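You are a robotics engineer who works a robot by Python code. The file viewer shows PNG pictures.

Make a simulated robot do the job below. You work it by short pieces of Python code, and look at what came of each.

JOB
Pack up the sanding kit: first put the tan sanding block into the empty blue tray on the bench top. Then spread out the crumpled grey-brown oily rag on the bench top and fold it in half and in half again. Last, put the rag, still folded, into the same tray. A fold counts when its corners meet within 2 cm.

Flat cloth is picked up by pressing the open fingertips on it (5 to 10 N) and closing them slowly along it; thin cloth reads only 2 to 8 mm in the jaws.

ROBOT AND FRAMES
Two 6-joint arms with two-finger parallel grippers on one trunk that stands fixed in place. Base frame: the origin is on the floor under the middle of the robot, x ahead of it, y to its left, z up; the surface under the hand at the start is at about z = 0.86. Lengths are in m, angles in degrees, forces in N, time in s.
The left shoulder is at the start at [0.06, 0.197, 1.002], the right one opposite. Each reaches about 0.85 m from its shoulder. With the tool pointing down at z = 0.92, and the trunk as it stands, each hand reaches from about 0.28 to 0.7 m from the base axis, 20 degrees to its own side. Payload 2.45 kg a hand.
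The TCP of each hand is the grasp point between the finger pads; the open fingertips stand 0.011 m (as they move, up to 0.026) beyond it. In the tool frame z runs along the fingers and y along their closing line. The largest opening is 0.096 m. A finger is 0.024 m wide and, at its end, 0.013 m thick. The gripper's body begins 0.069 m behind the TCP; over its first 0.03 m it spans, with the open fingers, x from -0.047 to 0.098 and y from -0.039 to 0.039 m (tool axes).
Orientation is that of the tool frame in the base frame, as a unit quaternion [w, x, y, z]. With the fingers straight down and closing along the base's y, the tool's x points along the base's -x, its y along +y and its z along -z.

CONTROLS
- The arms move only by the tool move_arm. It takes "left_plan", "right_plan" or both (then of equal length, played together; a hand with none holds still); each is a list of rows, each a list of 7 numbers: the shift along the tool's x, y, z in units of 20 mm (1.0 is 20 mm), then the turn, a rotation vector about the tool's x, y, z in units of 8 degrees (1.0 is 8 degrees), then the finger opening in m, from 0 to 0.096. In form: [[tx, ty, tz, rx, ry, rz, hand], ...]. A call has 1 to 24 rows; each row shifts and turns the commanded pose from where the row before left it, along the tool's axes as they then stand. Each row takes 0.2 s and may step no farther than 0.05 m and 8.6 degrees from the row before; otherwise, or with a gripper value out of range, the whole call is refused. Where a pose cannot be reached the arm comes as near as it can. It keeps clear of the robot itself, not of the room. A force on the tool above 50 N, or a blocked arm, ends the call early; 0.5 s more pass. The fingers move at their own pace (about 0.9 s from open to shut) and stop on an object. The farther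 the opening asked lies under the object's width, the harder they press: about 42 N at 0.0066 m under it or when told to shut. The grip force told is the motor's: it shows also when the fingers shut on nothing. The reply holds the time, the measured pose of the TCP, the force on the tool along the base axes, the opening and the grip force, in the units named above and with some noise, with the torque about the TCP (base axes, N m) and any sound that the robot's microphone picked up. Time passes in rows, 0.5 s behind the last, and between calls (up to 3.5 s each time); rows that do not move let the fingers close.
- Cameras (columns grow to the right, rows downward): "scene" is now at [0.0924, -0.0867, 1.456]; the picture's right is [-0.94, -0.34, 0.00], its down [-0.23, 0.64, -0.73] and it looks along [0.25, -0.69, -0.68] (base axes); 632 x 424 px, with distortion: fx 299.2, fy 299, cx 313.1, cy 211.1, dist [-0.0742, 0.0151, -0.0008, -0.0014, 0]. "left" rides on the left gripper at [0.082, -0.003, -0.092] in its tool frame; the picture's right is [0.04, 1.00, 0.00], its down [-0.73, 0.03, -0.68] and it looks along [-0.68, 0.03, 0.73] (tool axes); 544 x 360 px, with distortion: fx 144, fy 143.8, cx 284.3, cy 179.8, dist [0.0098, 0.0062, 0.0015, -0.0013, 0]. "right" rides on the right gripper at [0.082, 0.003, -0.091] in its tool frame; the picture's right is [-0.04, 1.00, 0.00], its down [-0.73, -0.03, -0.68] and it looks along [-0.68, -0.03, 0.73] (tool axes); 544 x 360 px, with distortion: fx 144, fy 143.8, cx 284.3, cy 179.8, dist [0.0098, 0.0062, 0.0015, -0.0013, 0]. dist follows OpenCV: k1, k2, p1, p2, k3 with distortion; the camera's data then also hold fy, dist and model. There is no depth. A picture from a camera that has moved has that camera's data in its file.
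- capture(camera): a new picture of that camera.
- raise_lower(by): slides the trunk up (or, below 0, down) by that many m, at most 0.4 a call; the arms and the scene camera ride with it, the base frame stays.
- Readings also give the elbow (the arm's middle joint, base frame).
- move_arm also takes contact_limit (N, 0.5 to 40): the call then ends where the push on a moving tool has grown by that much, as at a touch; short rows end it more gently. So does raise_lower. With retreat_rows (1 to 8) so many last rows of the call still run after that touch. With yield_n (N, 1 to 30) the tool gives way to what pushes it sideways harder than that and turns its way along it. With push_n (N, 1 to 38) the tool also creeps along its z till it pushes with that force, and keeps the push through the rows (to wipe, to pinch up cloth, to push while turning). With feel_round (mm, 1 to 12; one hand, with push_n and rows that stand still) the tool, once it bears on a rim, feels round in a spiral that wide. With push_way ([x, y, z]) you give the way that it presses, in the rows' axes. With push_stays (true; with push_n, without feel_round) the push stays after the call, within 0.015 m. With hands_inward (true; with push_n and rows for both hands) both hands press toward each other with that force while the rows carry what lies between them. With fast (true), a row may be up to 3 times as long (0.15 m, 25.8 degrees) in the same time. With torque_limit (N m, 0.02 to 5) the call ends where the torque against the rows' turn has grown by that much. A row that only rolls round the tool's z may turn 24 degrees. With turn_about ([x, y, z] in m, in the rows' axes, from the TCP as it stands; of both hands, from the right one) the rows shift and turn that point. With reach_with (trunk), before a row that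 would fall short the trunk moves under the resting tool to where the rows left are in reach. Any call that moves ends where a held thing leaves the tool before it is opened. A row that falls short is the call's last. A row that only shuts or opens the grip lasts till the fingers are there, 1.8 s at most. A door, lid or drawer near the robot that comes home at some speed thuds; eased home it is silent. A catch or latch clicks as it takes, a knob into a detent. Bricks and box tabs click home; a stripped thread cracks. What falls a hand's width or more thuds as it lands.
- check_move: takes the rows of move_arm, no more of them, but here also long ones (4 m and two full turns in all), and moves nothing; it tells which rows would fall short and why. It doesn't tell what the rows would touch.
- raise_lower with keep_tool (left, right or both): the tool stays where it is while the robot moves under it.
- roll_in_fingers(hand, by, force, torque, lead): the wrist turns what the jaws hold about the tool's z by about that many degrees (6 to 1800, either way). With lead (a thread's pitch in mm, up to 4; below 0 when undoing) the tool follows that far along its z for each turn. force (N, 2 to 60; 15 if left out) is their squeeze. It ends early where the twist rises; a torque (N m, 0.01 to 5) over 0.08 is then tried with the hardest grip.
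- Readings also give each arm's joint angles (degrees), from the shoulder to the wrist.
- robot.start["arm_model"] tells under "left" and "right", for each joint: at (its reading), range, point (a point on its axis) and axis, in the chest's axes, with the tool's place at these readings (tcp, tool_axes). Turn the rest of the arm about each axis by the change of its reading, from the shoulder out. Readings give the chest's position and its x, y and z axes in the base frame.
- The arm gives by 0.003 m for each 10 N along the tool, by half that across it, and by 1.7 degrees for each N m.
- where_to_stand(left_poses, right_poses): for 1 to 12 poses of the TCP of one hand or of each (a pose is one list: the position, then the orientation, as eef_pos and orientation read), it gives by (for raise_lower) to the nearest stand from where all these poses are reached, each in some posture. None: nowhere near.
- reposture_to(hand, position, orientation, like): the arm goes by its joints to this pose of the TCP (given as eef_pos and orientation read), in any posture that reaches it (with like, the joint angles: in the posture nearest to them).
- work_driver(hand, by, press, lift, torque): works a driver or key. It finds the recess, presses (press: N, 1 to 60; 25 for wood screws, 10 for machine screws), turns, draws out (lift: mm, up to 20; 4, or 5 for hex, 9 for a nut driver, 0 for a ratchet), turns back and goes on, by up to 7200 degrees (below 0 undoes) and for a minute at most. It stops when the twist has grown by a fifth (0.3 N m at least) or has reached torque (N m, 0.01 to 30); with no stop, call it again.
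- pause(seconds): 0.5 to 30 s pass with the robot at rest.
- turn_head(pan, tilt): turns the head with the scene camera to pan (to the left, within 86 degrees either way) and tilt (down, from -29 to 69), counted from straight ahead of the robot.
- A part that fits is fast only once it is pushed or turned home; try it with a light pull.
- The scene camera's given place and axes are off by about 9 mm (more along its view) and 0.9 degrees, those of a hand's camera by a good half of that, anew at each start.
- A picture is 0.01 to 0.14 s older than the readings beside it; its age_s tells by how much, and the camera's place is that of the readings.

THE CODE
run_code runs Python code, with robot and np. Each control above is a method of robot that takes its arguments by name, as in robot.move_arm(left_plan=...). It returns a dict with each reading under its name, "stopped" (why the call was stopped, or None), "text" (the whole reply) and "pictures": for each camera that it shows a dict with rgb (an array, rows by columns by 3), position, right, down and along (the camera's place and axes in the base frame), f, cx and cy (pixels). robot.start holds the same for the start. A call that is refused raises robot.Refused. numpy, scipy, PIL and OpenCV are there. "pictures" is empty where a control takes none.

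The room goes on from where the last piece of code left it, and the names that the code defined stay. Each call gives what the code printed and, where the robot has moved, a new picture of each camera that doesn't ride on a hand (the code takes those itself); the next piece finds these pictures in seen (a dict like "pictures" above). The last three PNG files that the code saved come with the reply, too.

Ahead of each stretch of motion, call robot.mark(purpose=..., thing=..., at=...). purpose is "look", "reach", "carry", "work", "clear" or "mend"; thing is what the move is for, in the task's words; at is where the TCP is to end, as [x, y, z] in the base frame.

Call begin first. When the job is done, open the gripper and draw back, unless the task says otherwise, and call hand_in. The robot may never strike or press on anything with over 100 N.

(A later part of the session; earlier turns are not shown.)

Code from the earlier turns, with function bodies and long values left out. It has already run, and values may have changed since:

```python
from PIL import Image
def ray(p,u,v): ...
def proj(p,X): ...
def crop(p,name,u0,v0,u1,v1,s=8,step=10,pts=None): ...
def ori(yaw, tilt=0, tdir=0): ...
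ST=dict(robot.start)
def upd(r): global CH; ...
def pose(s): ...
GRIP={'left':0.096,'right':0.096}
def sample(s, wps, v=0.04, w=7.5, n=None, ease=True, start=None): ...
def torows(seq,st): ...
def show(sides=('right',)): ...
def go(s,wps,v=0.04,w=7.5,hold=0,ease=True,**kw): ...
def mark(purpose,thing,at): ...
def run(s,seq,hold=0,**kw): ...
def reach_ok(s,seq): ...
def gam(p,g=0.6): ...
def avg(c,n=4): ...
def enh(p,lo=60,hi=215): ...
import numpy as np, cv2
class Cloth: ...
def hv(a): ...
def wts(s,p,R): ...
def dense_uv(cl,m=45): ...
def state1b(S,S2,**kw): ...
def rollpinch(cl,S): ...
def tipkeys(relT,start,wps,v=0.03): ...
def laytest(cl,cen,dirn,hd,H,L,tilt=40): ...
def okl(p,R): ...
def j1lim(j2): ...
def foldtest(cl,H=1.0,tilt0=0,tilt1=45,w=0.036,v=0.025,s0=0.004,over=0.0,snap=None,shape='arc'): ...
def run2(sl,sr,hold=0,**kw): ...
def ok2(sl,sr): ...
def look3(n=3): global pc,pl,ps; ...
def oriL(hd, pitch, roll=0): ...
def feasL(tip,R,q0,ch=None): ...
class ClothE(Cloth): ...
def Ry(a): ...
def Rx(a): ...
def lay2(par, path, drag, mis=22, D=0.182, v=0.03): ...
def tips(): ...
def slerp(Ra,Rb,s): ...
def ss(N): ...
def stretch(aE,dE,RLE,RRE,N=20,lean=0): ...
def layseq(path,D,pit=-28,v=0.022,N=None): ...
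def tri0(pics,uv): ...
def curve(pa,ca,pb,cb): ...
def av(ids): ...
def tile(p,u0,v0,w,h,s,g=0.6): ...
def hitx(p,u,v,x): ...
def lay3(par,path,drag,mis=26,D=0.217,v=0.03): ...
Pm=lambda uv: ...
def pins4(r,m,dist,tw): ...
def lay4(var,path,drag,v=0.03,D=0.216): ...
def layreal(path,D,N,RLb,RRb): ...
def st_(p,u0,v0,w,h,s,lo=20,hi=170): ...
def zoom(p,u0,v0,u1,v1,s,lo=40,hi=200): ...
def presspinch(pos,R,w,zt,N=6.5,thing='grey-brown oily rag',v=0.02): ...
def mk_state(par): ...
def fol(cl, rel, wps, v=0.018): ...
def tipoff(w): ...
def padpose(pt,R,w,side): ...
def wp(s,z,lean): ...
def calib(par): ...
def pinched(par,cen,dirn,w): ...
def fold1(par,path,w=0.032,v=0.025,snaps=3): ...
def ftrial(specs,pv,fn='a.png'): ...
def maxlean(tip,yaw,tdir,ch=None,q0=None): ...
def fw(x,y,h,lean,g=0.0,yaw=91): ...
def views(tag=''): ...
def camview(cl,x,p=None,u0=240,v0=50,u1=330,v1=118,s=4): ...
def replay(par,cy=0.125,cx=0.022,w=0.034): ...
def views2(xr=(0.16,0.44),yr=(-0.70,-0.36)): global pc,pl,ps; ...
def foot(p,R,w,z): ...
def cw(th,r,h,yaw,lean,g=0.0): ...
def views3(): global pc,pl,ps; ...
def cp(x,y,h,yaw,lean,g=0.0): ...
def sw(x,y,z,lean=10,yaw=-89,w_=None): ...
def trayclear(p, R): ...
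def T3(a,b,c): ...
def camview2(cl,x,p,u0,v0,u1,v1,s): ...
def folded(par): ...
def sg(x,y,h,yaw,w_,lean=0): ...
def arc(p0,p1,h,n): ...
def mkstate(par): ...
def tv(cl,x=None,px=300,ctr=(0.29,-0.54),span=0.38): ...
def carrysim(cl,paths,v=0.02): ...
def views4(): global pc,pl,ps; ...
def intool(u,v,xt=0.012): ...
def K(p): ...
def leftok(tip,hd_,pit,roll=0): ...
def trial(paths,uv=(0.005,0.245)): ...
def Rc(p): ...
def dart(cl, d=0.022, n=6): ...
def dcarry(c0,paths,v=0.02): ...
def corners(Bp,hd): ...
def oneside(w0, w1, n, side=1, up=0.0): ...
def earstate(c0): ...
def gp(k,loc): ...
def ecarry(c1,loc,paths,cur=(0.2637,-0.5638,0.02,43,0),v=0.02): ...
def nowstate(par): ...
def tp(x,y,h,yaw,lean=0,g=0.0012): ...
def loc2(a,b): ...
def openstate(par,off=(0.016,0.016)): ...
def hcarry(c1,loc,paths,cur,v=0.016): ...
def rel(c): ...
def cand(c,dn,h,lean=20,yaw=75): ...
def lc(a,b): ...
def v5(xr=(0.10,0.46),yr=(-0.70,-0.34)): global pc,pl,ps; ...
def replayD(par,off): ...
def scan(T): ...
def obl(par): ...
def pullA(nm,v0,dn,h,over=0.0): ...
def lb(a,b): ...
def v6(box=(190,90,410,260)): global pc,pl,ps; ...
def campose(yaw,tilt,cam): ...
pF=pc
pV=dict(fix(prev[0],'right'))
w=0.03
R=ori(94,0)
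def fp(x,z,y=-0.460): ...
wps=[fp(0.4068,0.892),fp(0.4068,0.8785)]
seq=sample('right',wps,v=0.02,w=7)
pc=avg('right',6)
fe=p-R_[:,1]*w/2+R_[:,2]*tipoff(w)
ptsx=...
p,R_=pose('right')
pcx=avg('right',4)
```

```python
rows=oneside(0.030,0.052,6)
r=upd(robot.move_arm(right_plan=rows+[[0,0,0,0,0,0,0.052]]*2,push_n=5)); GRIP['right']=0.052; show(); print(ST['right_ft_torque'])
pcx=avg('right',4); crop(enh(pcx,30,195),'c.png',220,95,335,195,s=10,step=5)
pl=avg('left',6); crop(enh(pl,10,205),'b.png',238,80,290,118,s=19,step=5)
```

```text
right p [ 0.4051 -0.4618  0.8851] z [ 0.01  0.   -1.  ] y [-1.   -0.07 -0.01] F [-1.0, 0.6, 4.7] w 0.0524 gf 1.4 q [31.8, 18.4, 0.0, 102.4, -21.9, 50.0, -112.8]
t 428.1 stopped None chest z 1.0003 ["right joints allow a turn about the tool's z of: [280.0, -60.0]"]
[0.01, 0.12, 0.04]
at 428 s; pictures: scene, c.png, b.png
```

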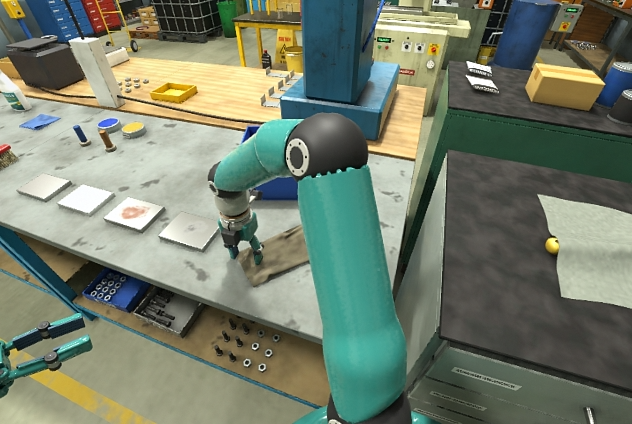

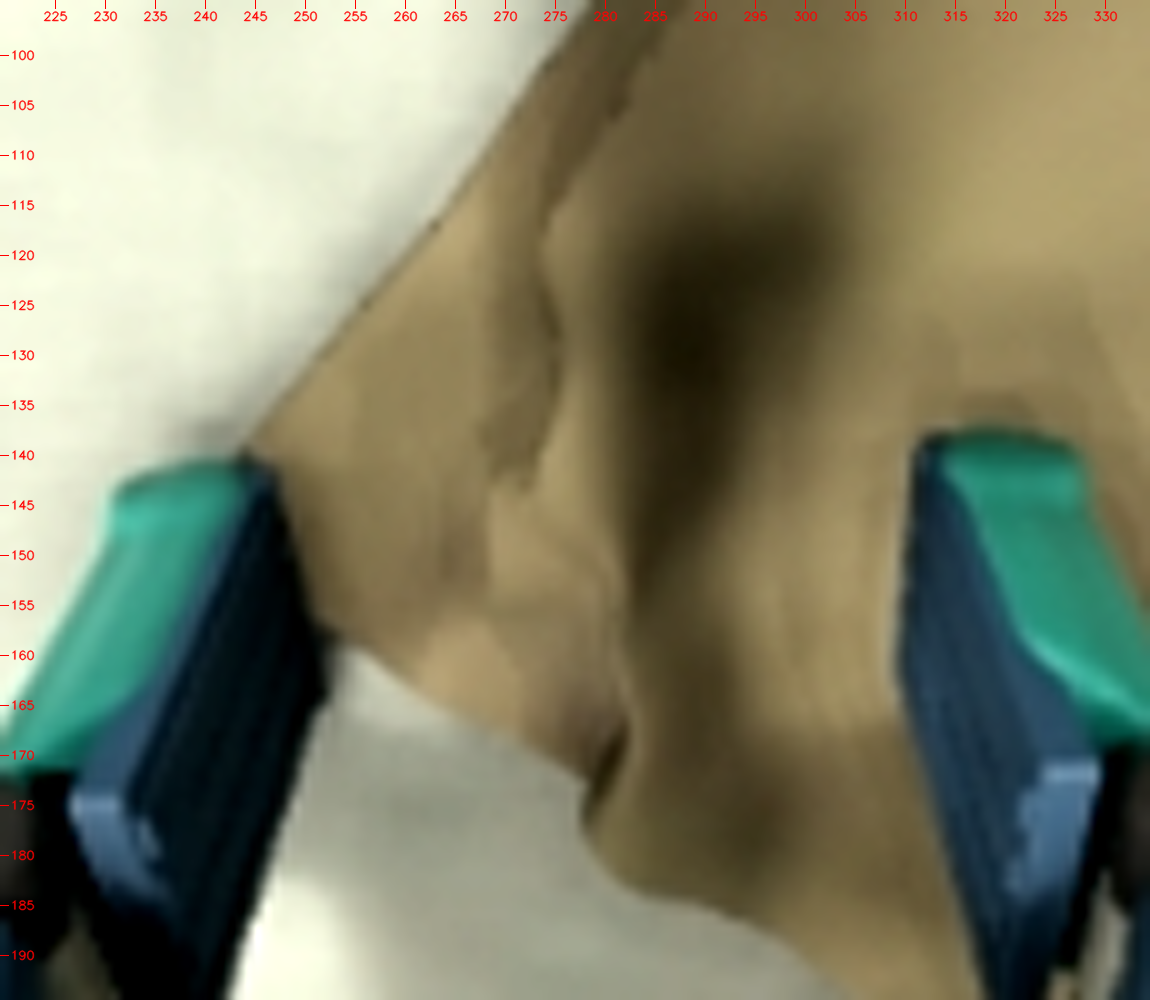

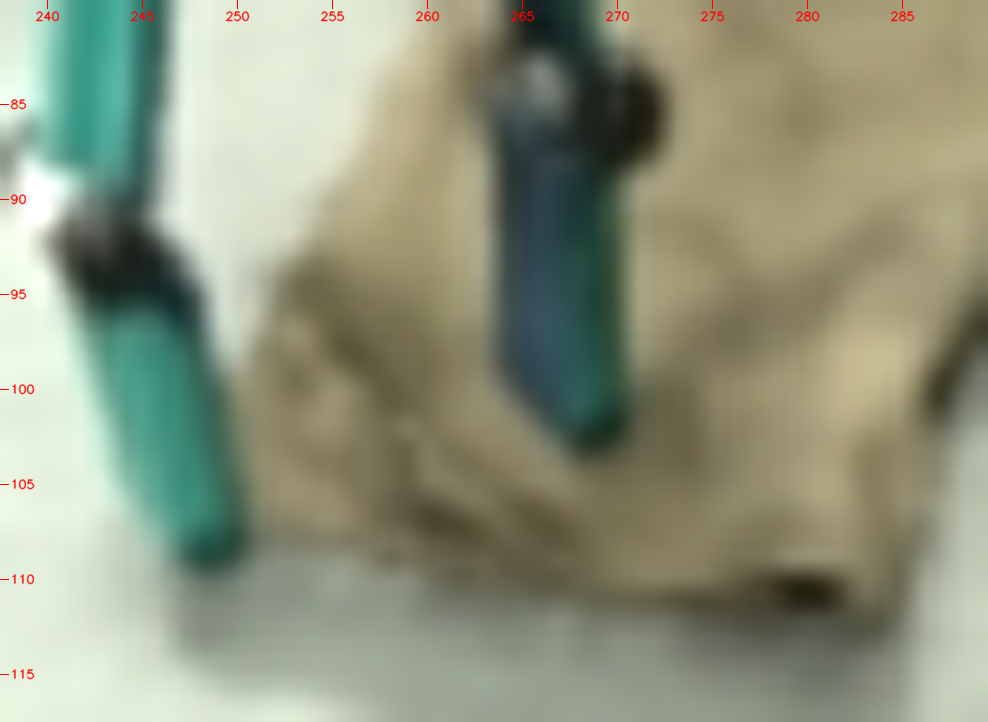

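```python
p,R=pose('right'); w=0.052
fe=p-R[:,1]*w/2+R[:,2]*tipoff(w); print(fe)
mark('mend','grey-brown oily rag',[0.398,-0.462,0.893])
def gpose(xf,w_,z): return (padpose([xf,-0.4605-(0.431-xf)*0.07,z],R,w_,-1),R,w_)
seq=[gpose(0.431,0.052,0.867),gpose(0.425,0.046,0.8675),gpose(0.419,0.040,0.867),gpose(0.413,0.034,0.8665),gpose(0.407,0.028,0.8665),gpose(0.402,0.023,0.8665)]
r=run('right',seq)
w=0.023; p,R_=pose('right'); print([ (p+R_[:,1]*s*w/2+R_[:,2]*tipoff(w)).round(4) for s in (-1,1)])
pc=avg('right',4); crop(enh(pc,30,195),'c.png',220,95,335,195,s=10,step=5)
pl=avg('left',6); crop(enh(pl,10,205),'b.png',238,80,290,118,s=19,step=5)
```

```text
[ 0.43132584 -0.4600312   0.86291961]
right p [ 0.3888 -0.4628  0.8913] z [ 0.01  0.   -1.  ] y [-1.   -0.07 -0.01] F [0.5, 0.4, -0.3] w 0.0219 gf 0.1 q [33.0, 15.9, 0.0, 105.2, -21.5, 49.2, -114.2]
t 429.6 stopped None chest z 1.0003 ["right joints allow a turn about the tool's z of: [280.0, -50.0]"]
[array([ 0.4006, -0.4619,  0.8663]), array([ 0.3776, -0.4634,  0.866 ])]
at 430 s; pictures: scene, c.png, b.png
```

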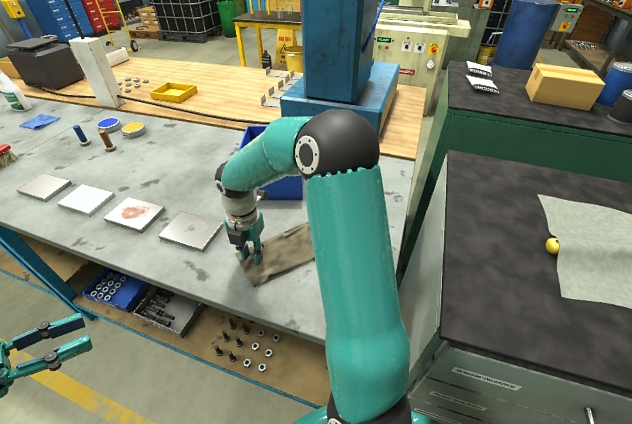

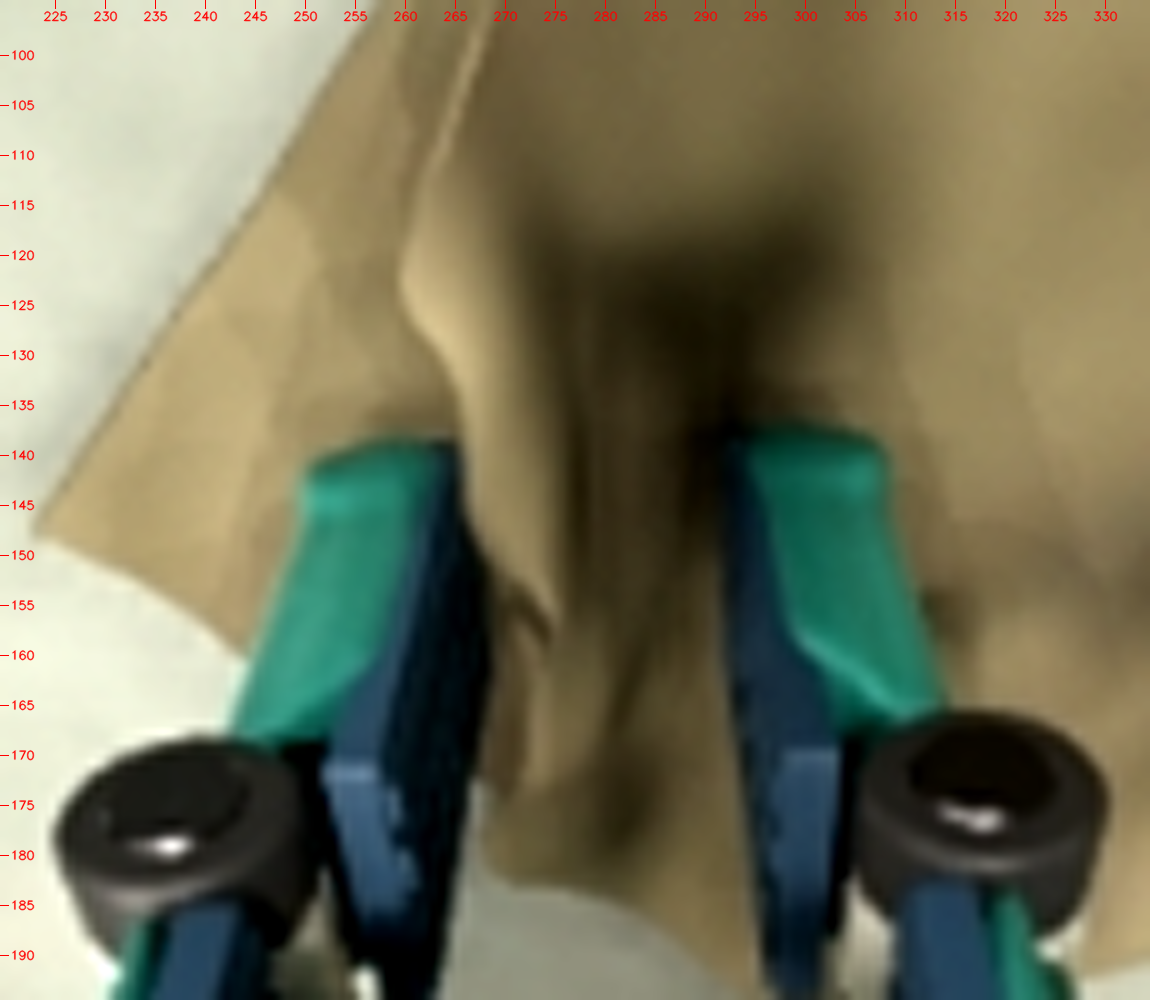

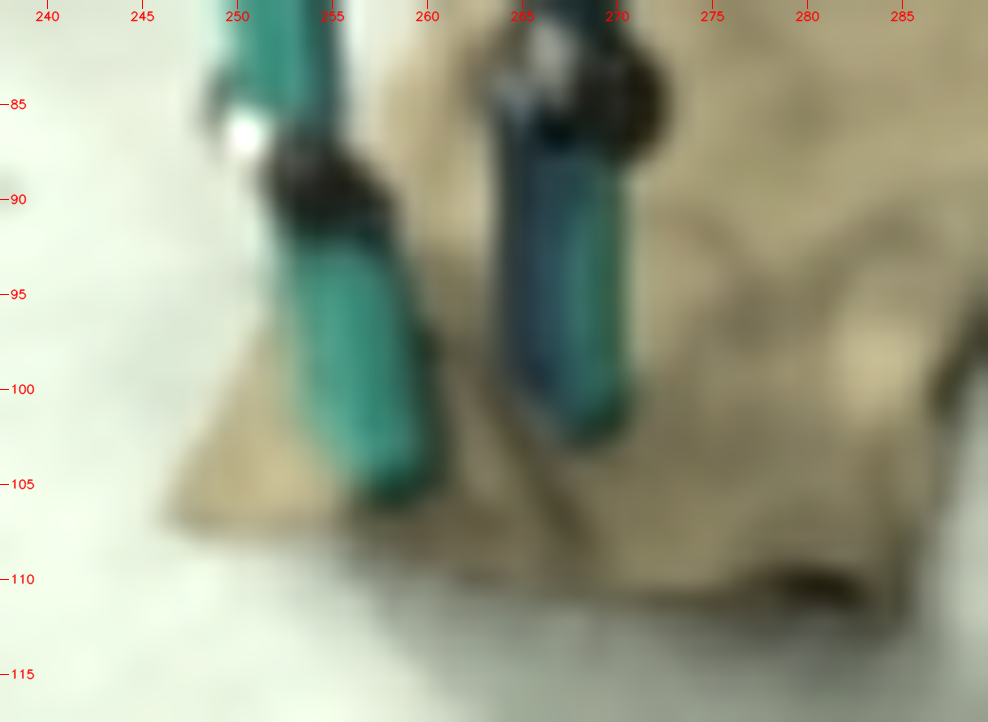

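```python
pc=avg('right',4); ps=avg('scene',4); pl=avg('left',4)
Image.fromarray(np.asarray(pc['rgb']).astype(np.uint8)).resize((1088,720),Image.BICUBIC).save('a.png')
Image.fromarray(np.asarray(ps['rgb']).astype(np.uint8)).resize((1264,848),Image.BICUBIC).save('b.png')
crop(gam(pl,0.8),'c.png',230,35,340,128,8,20)
show(('right','left'))
```

```text
right p [ 0.3888 -0.4628  0.8913] z [ 0.01  0.   -1.  ] y [-1.   -0.07 -0.01] F [0.5, 0.4, -0.3] w 0.0219 gf 0.1 q [33.0, 15.9, 0.0, 105.2, -21.5, 49.2, -114.2]
left p [ 0.5018 -0.132   1.03  ] z [-0.45 -0.84 -0.31] y [-0.88  0.47  0.  ] F [-1.1, 0.8, -0.8] w 0.0338 gf 0.1 q [-17.2, 57.1, 0.0, 62.3, 51.9, 85.1, 68.6]
t 429.6 stopped None chest z 1.0003 ["right joints allow a turn about the tool's z of: [280.0, -50.0]"]
at 430 s; pictures: a.png, b.png, c.png
```

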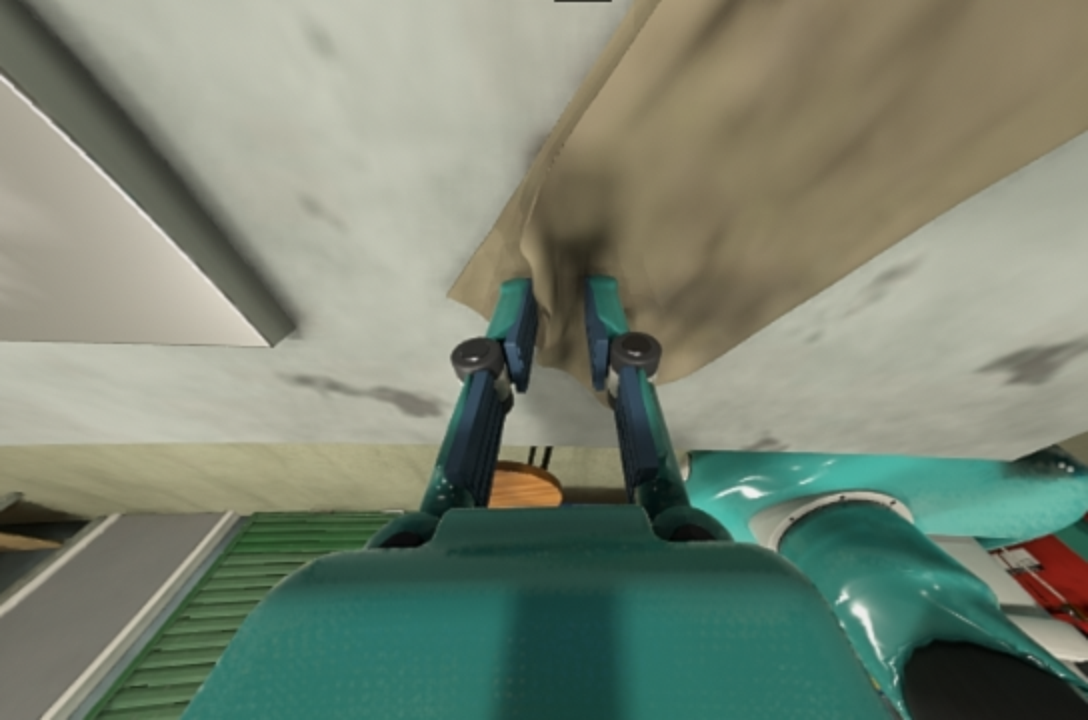

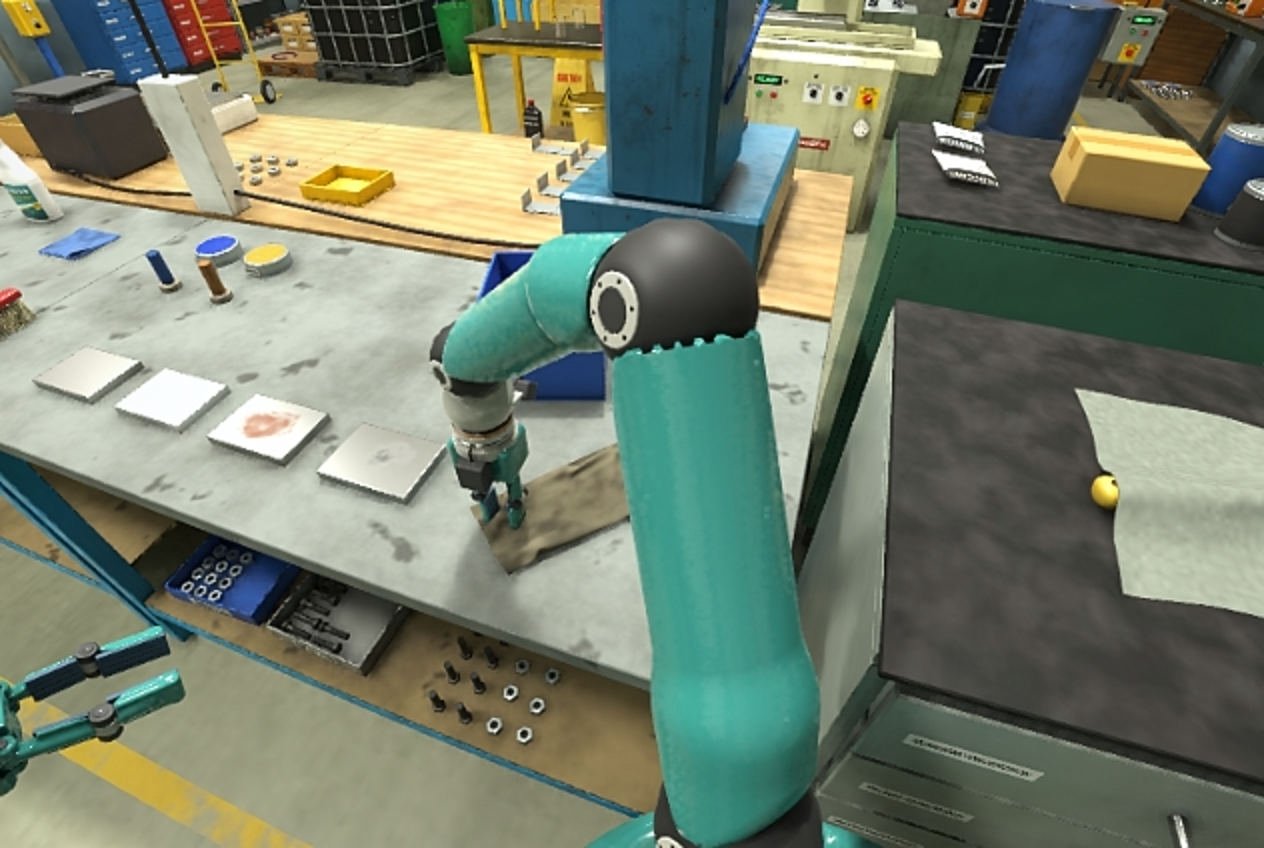

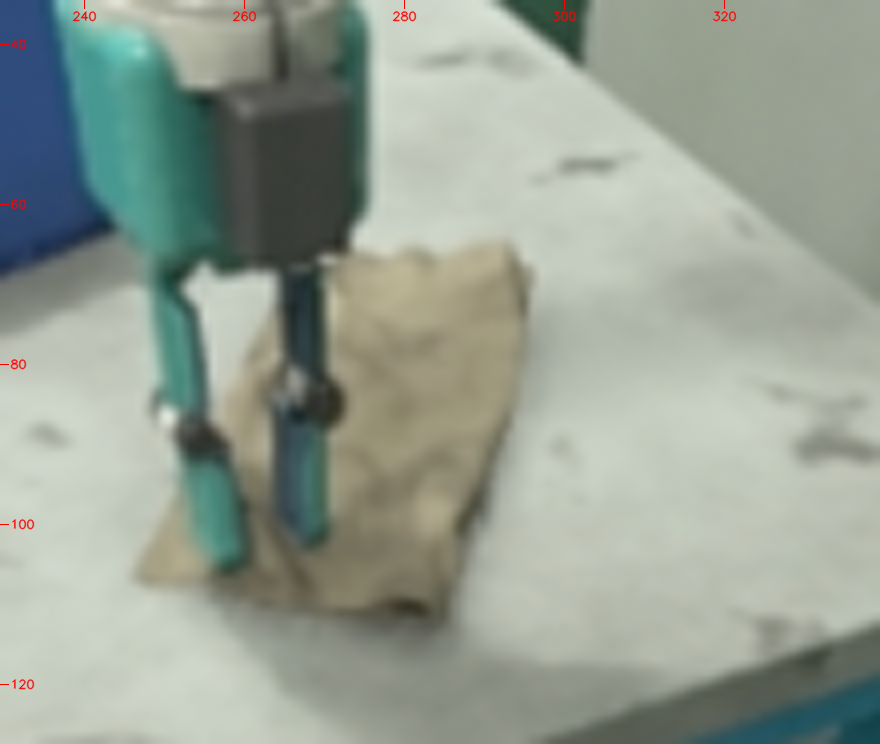

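```python
pc=avg('right',8)
crop(enh(gam(pc,0.75),40,200),'a.png',215,70,345,210,7,10)
```

```text
at 430 s; pictures: a.png
```

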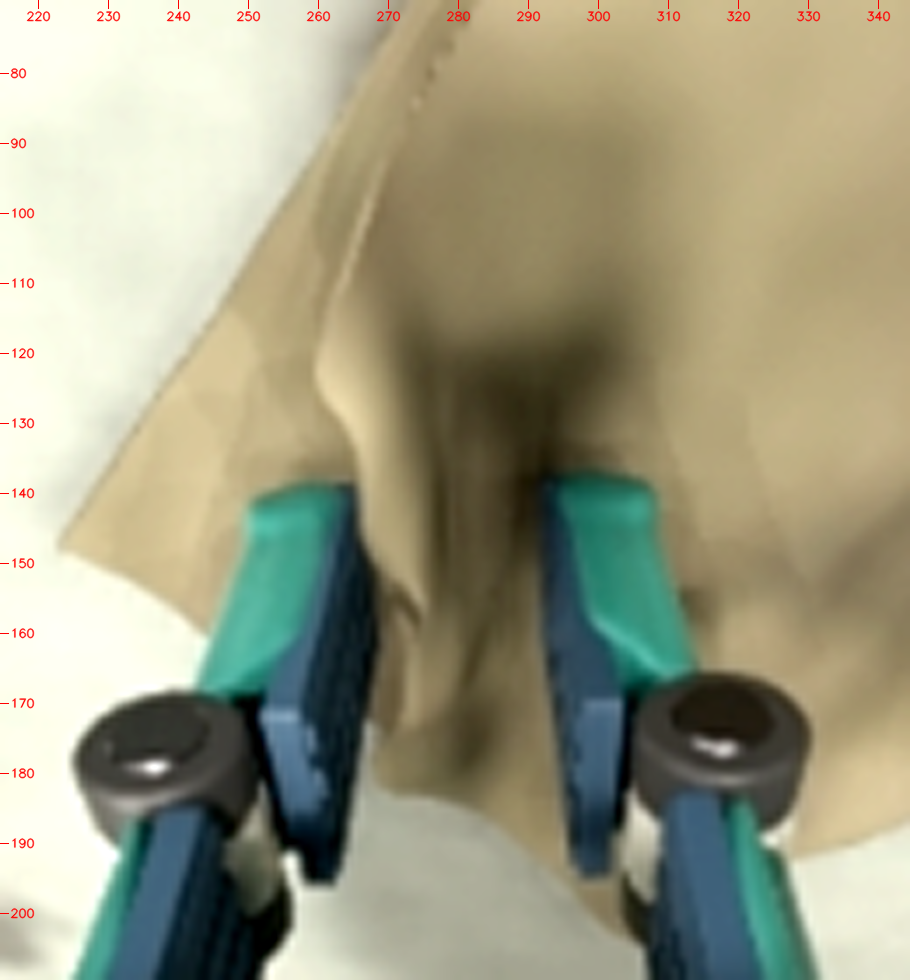

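```python
mark('mend','grey-brown oily rag',[0.396,-0.462,0.894])
rows=oneside(0.023,0.0048,4,side=-1,up=0.002)
# front pad gives 2 mm so the ridge is not pushed forward
for r_ in rows: r_[1]+=0.0005/0.02
r=upd(robot.move_arm(right_plan=rows)); GRIP['right']=0.0048; show()
v6()
```

```text
right p [ 0.3983 -0.4619  0.8932] z [ 0.01  0.   -1.  ] y [-1.   -0.07 -0.01] F [-0.3, 0.2, -0.2] w 0.0047 gf 0.8 q [32.2, 16.7, 0.0, 103.3, -21.4, 50.5, -113.8]
t 430.7 stopped None chest z 1.0003 ["right joints allow a turn about the tool's z of: [280.0, -50.0]"]
at 431 s; pictures: scene, c.png, b.png, a.png
```

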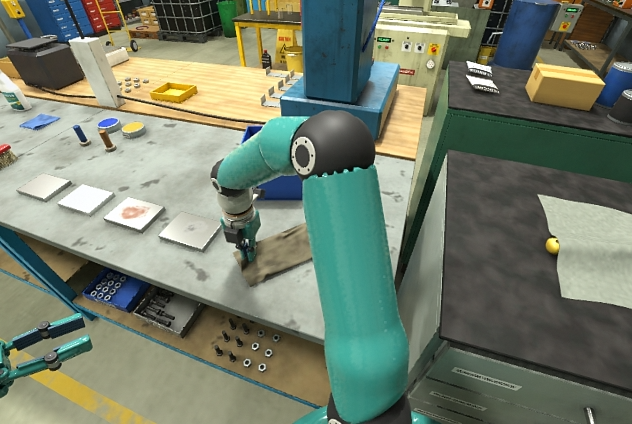

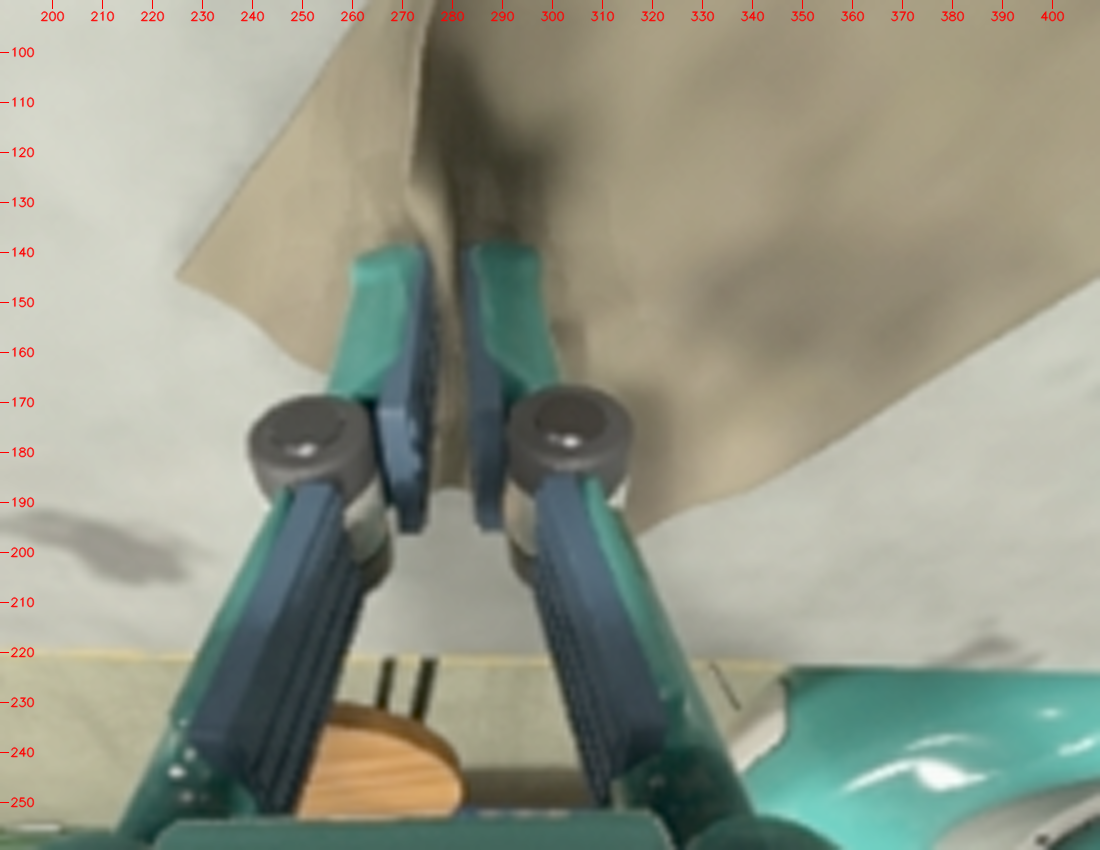

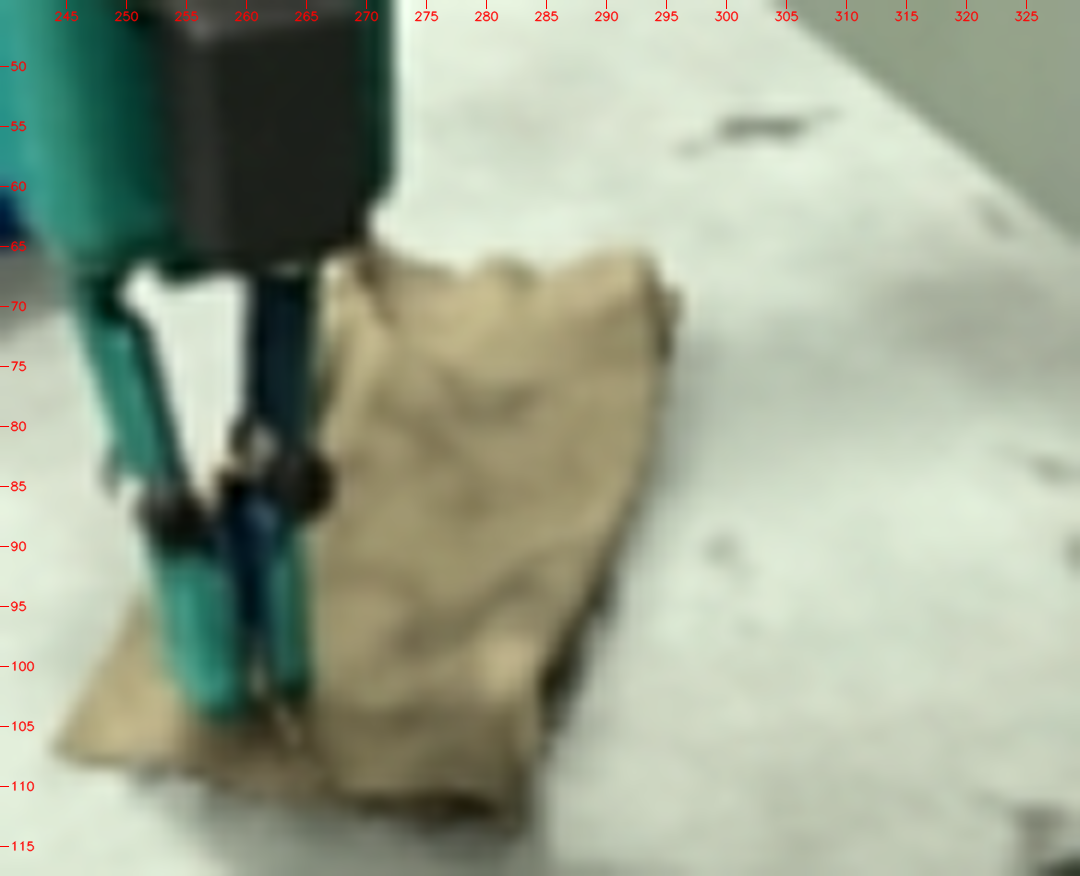

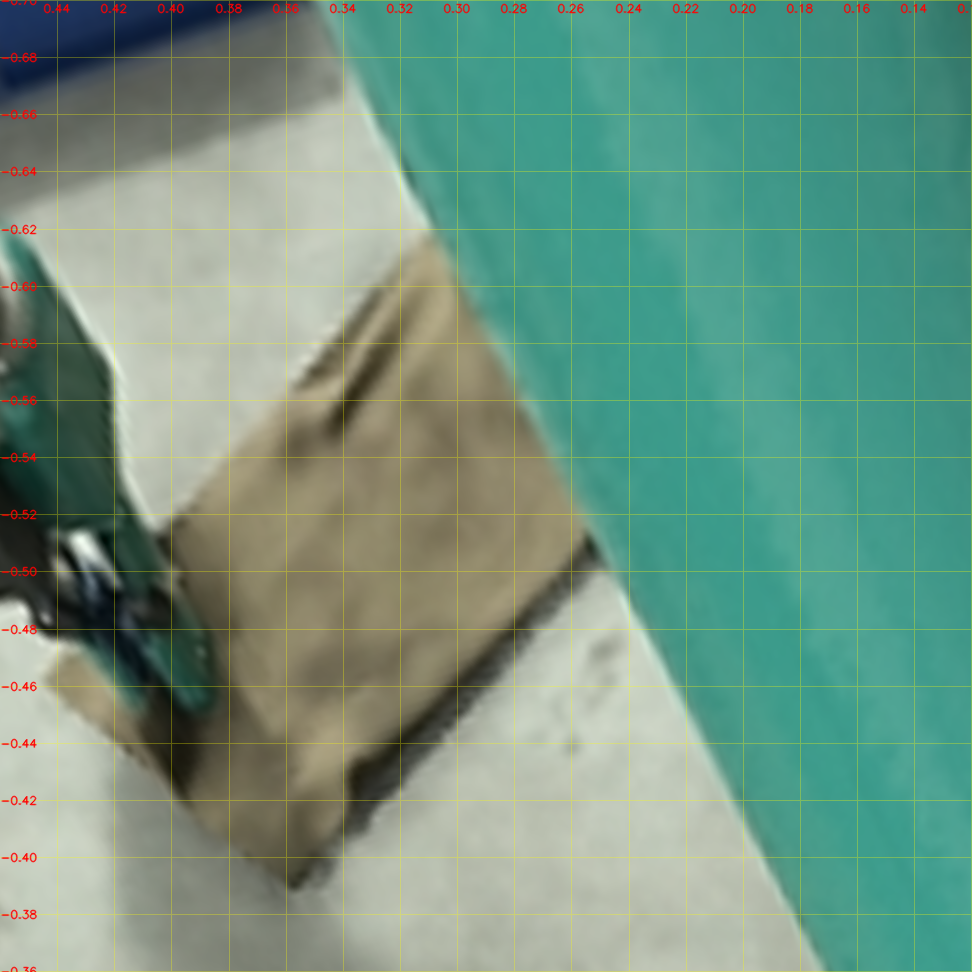

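```python
mark('mend','grey-brown oily rag',[0.394,-0.462,0.915])
r=upd(robot.move_arm(right_plan=[[0,0.0012/0.02,0,0,0,0,0.0012],[0,0.0012/0.02,0,0,0,0,0.0012],[0,0.0012/0.02,0,0,0,0,0.0012]])); GRIP['right']=0.0012; show()
pc=avg('right',6); crop(enh(gam(pc,0.75),40,200),'a.png',215,70,345,210,7,10)
```

```text
right p [ 0.3945 -0.4627  0.8934] z [ 0.01  0.   -1.  ] y [-1.   -0.07 -0.01] F [0.4, 0.2, 0.7] w 0.0023 gf 41.7 q [32.5, 16.3, 0.0, 104.0, -21.4, 50.2, -114.0]
t 431.7 stopped None chest z 1.0003 ["right joints allow a turn about the tool's z of: [280.0, -50.0]"]
at 432 s; pictures: scene, a.png
```

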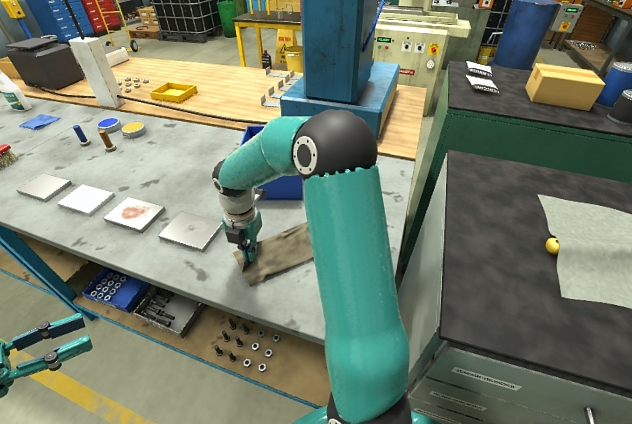

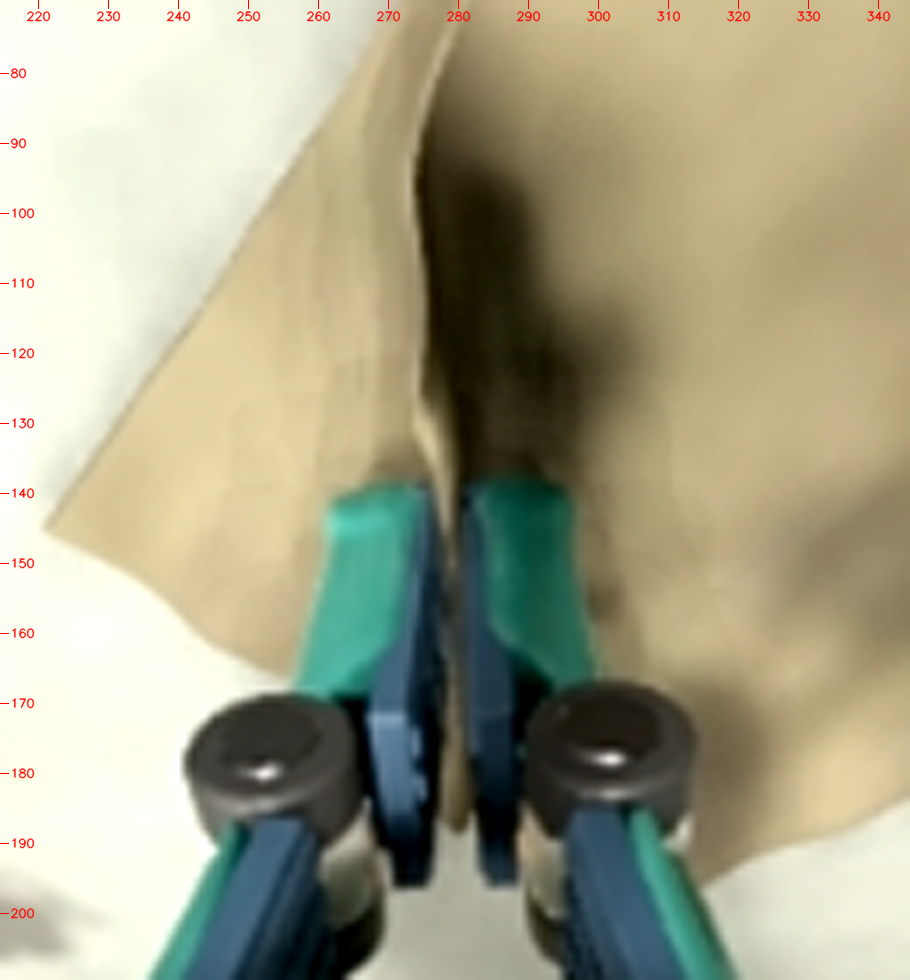

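```python
p0,R_=pose('right'); R_=ori(94)
bk=np.array([np.cos(np.radians(184)),np.sin(np.radians(184)),0]); up_=np.array([0,0,1.])
X0=p0.copy()
wps=[(X0+bk*0.006+up_*0.012,R_),(X0+bk*0.022+up_*0.024,R_)]
mark('mend','grey-brown oily rag',wps[-1][0])
go('right',wps,v=0.008)
v6()
```

```text
right p [ 0.3699 -0.4642  0.9168] z [ 0.  0. -1.] y [-1.   -0.07 -0.  ] F [-0.7, -0.9, -0.7] w 0.0023 gf 41.7 q [33.3, 11.4, 0.0, 106.0, -20.9, 53.1, -116.3]
t 433.2 stopped None chest z 1.0003 ["right joints allow a turn about the tool's z of: [280.0, -50.0]"]
at 433 s; pictures: scene, c.png, b.png, a.png
```

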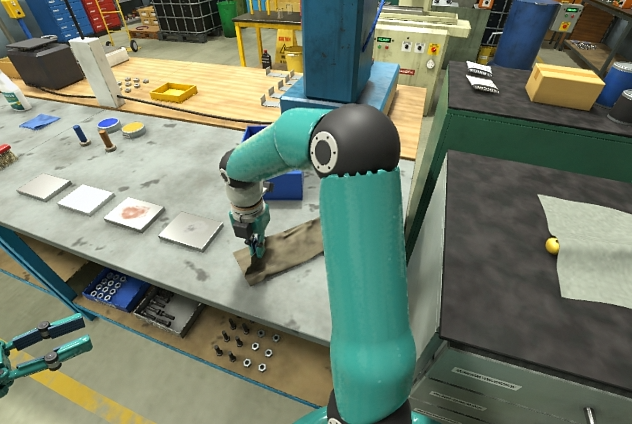

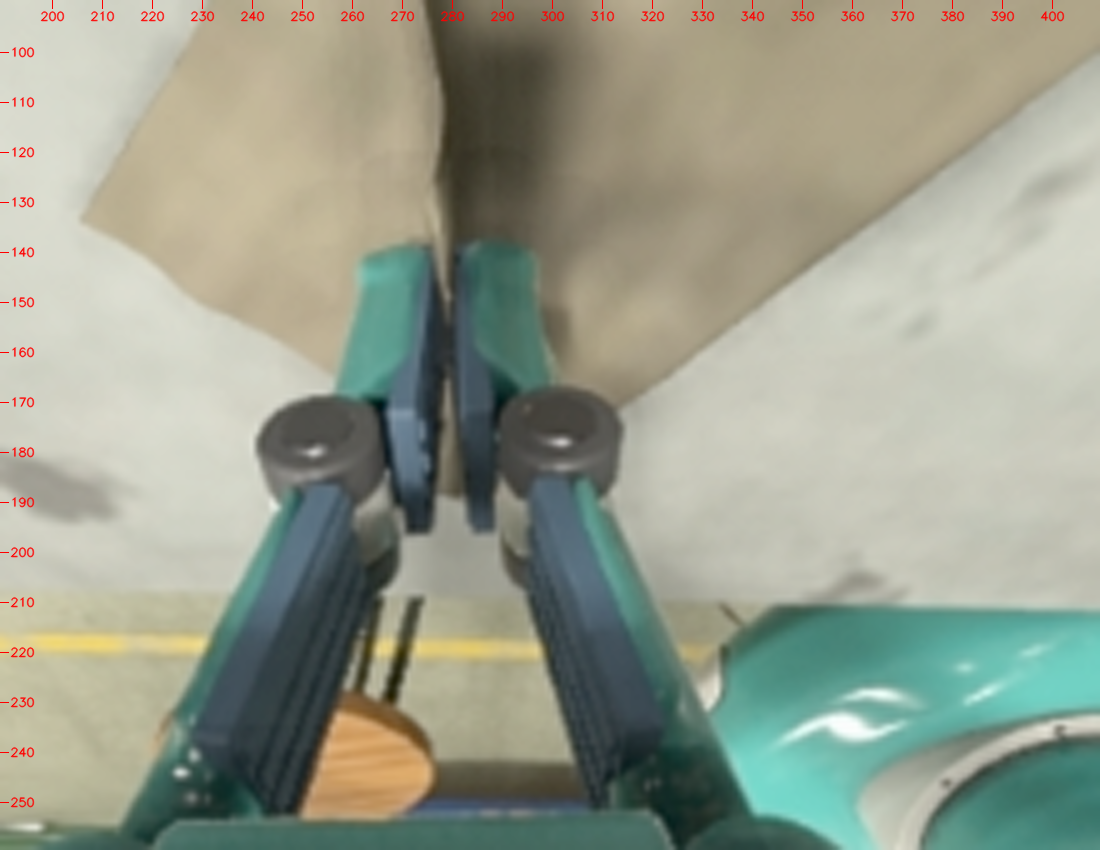

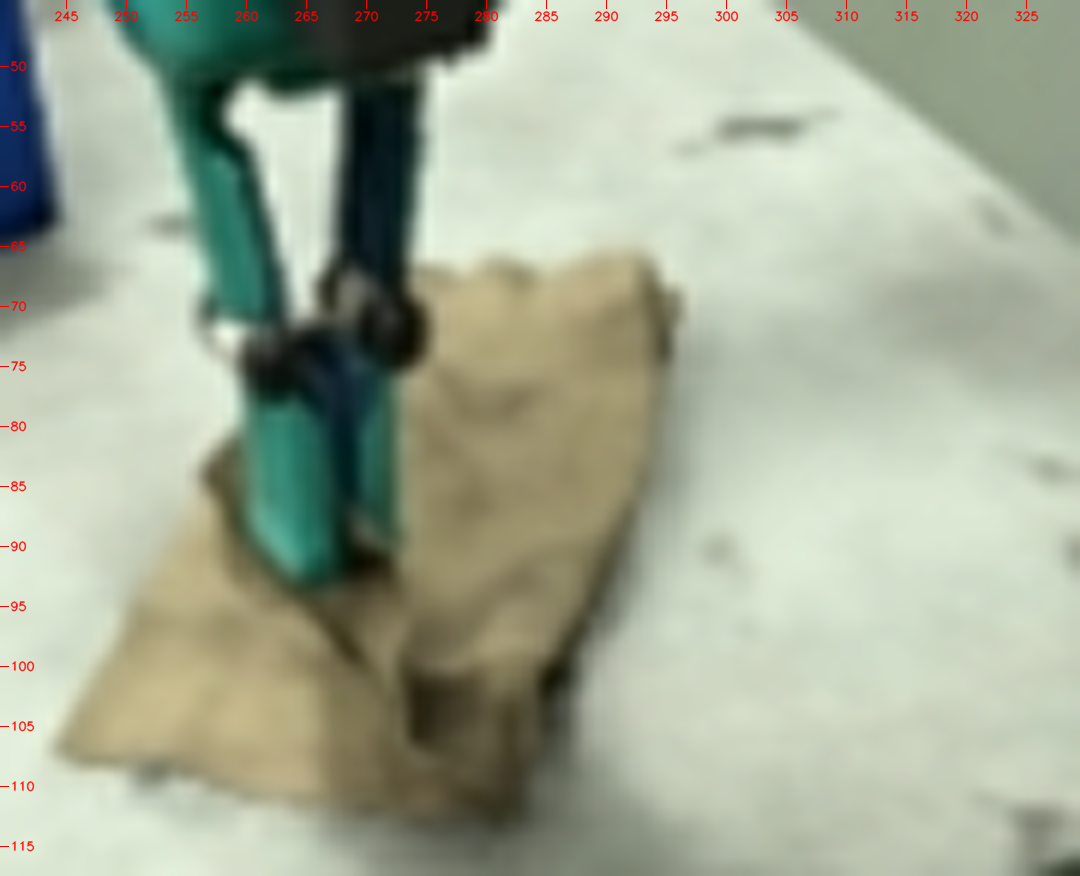

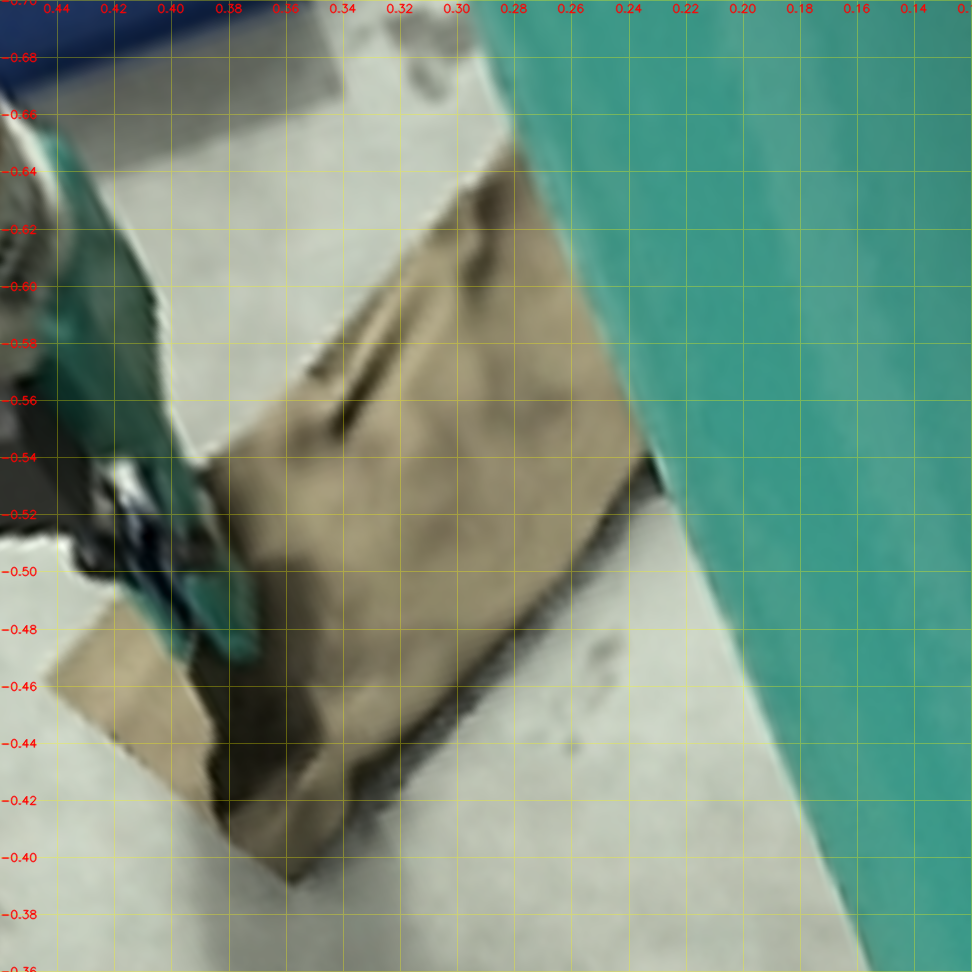

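```python
wps=[(X0+bk*0.038+up_*0.020,R_),(X0+bk*0.049+up_*0.006,R_)]
mark('mend','grey-brown oily rag',wps[-1][0])
seq=sample('right',wps,v=0.008)
rows=torows(seq,pose('right'))+oneside(0.0012,0.034,3,side=-1)
r=upd(robot.move_arm(right_plan=rows)); GRIP['right']=0.034; show()
v6()
```

```text
right p [ 0.3308 -0.4671  0.8983] z [-0. -0. -1.] y [-1.   -0.07  0.  ] F [-0.2, 0.0, 0.7] w 0.0336 gf 0.2 q [38.2, 8.3, 0.0, 113.8, -21.7, 47.4, -118.8]
t 435.5 stopped None chest z 1.0003 ["right joints allow a turn about the tool's z of: [290.0, -50.0]"]
at 435 s; pictures: scene, c.png, b.png, a.png
```

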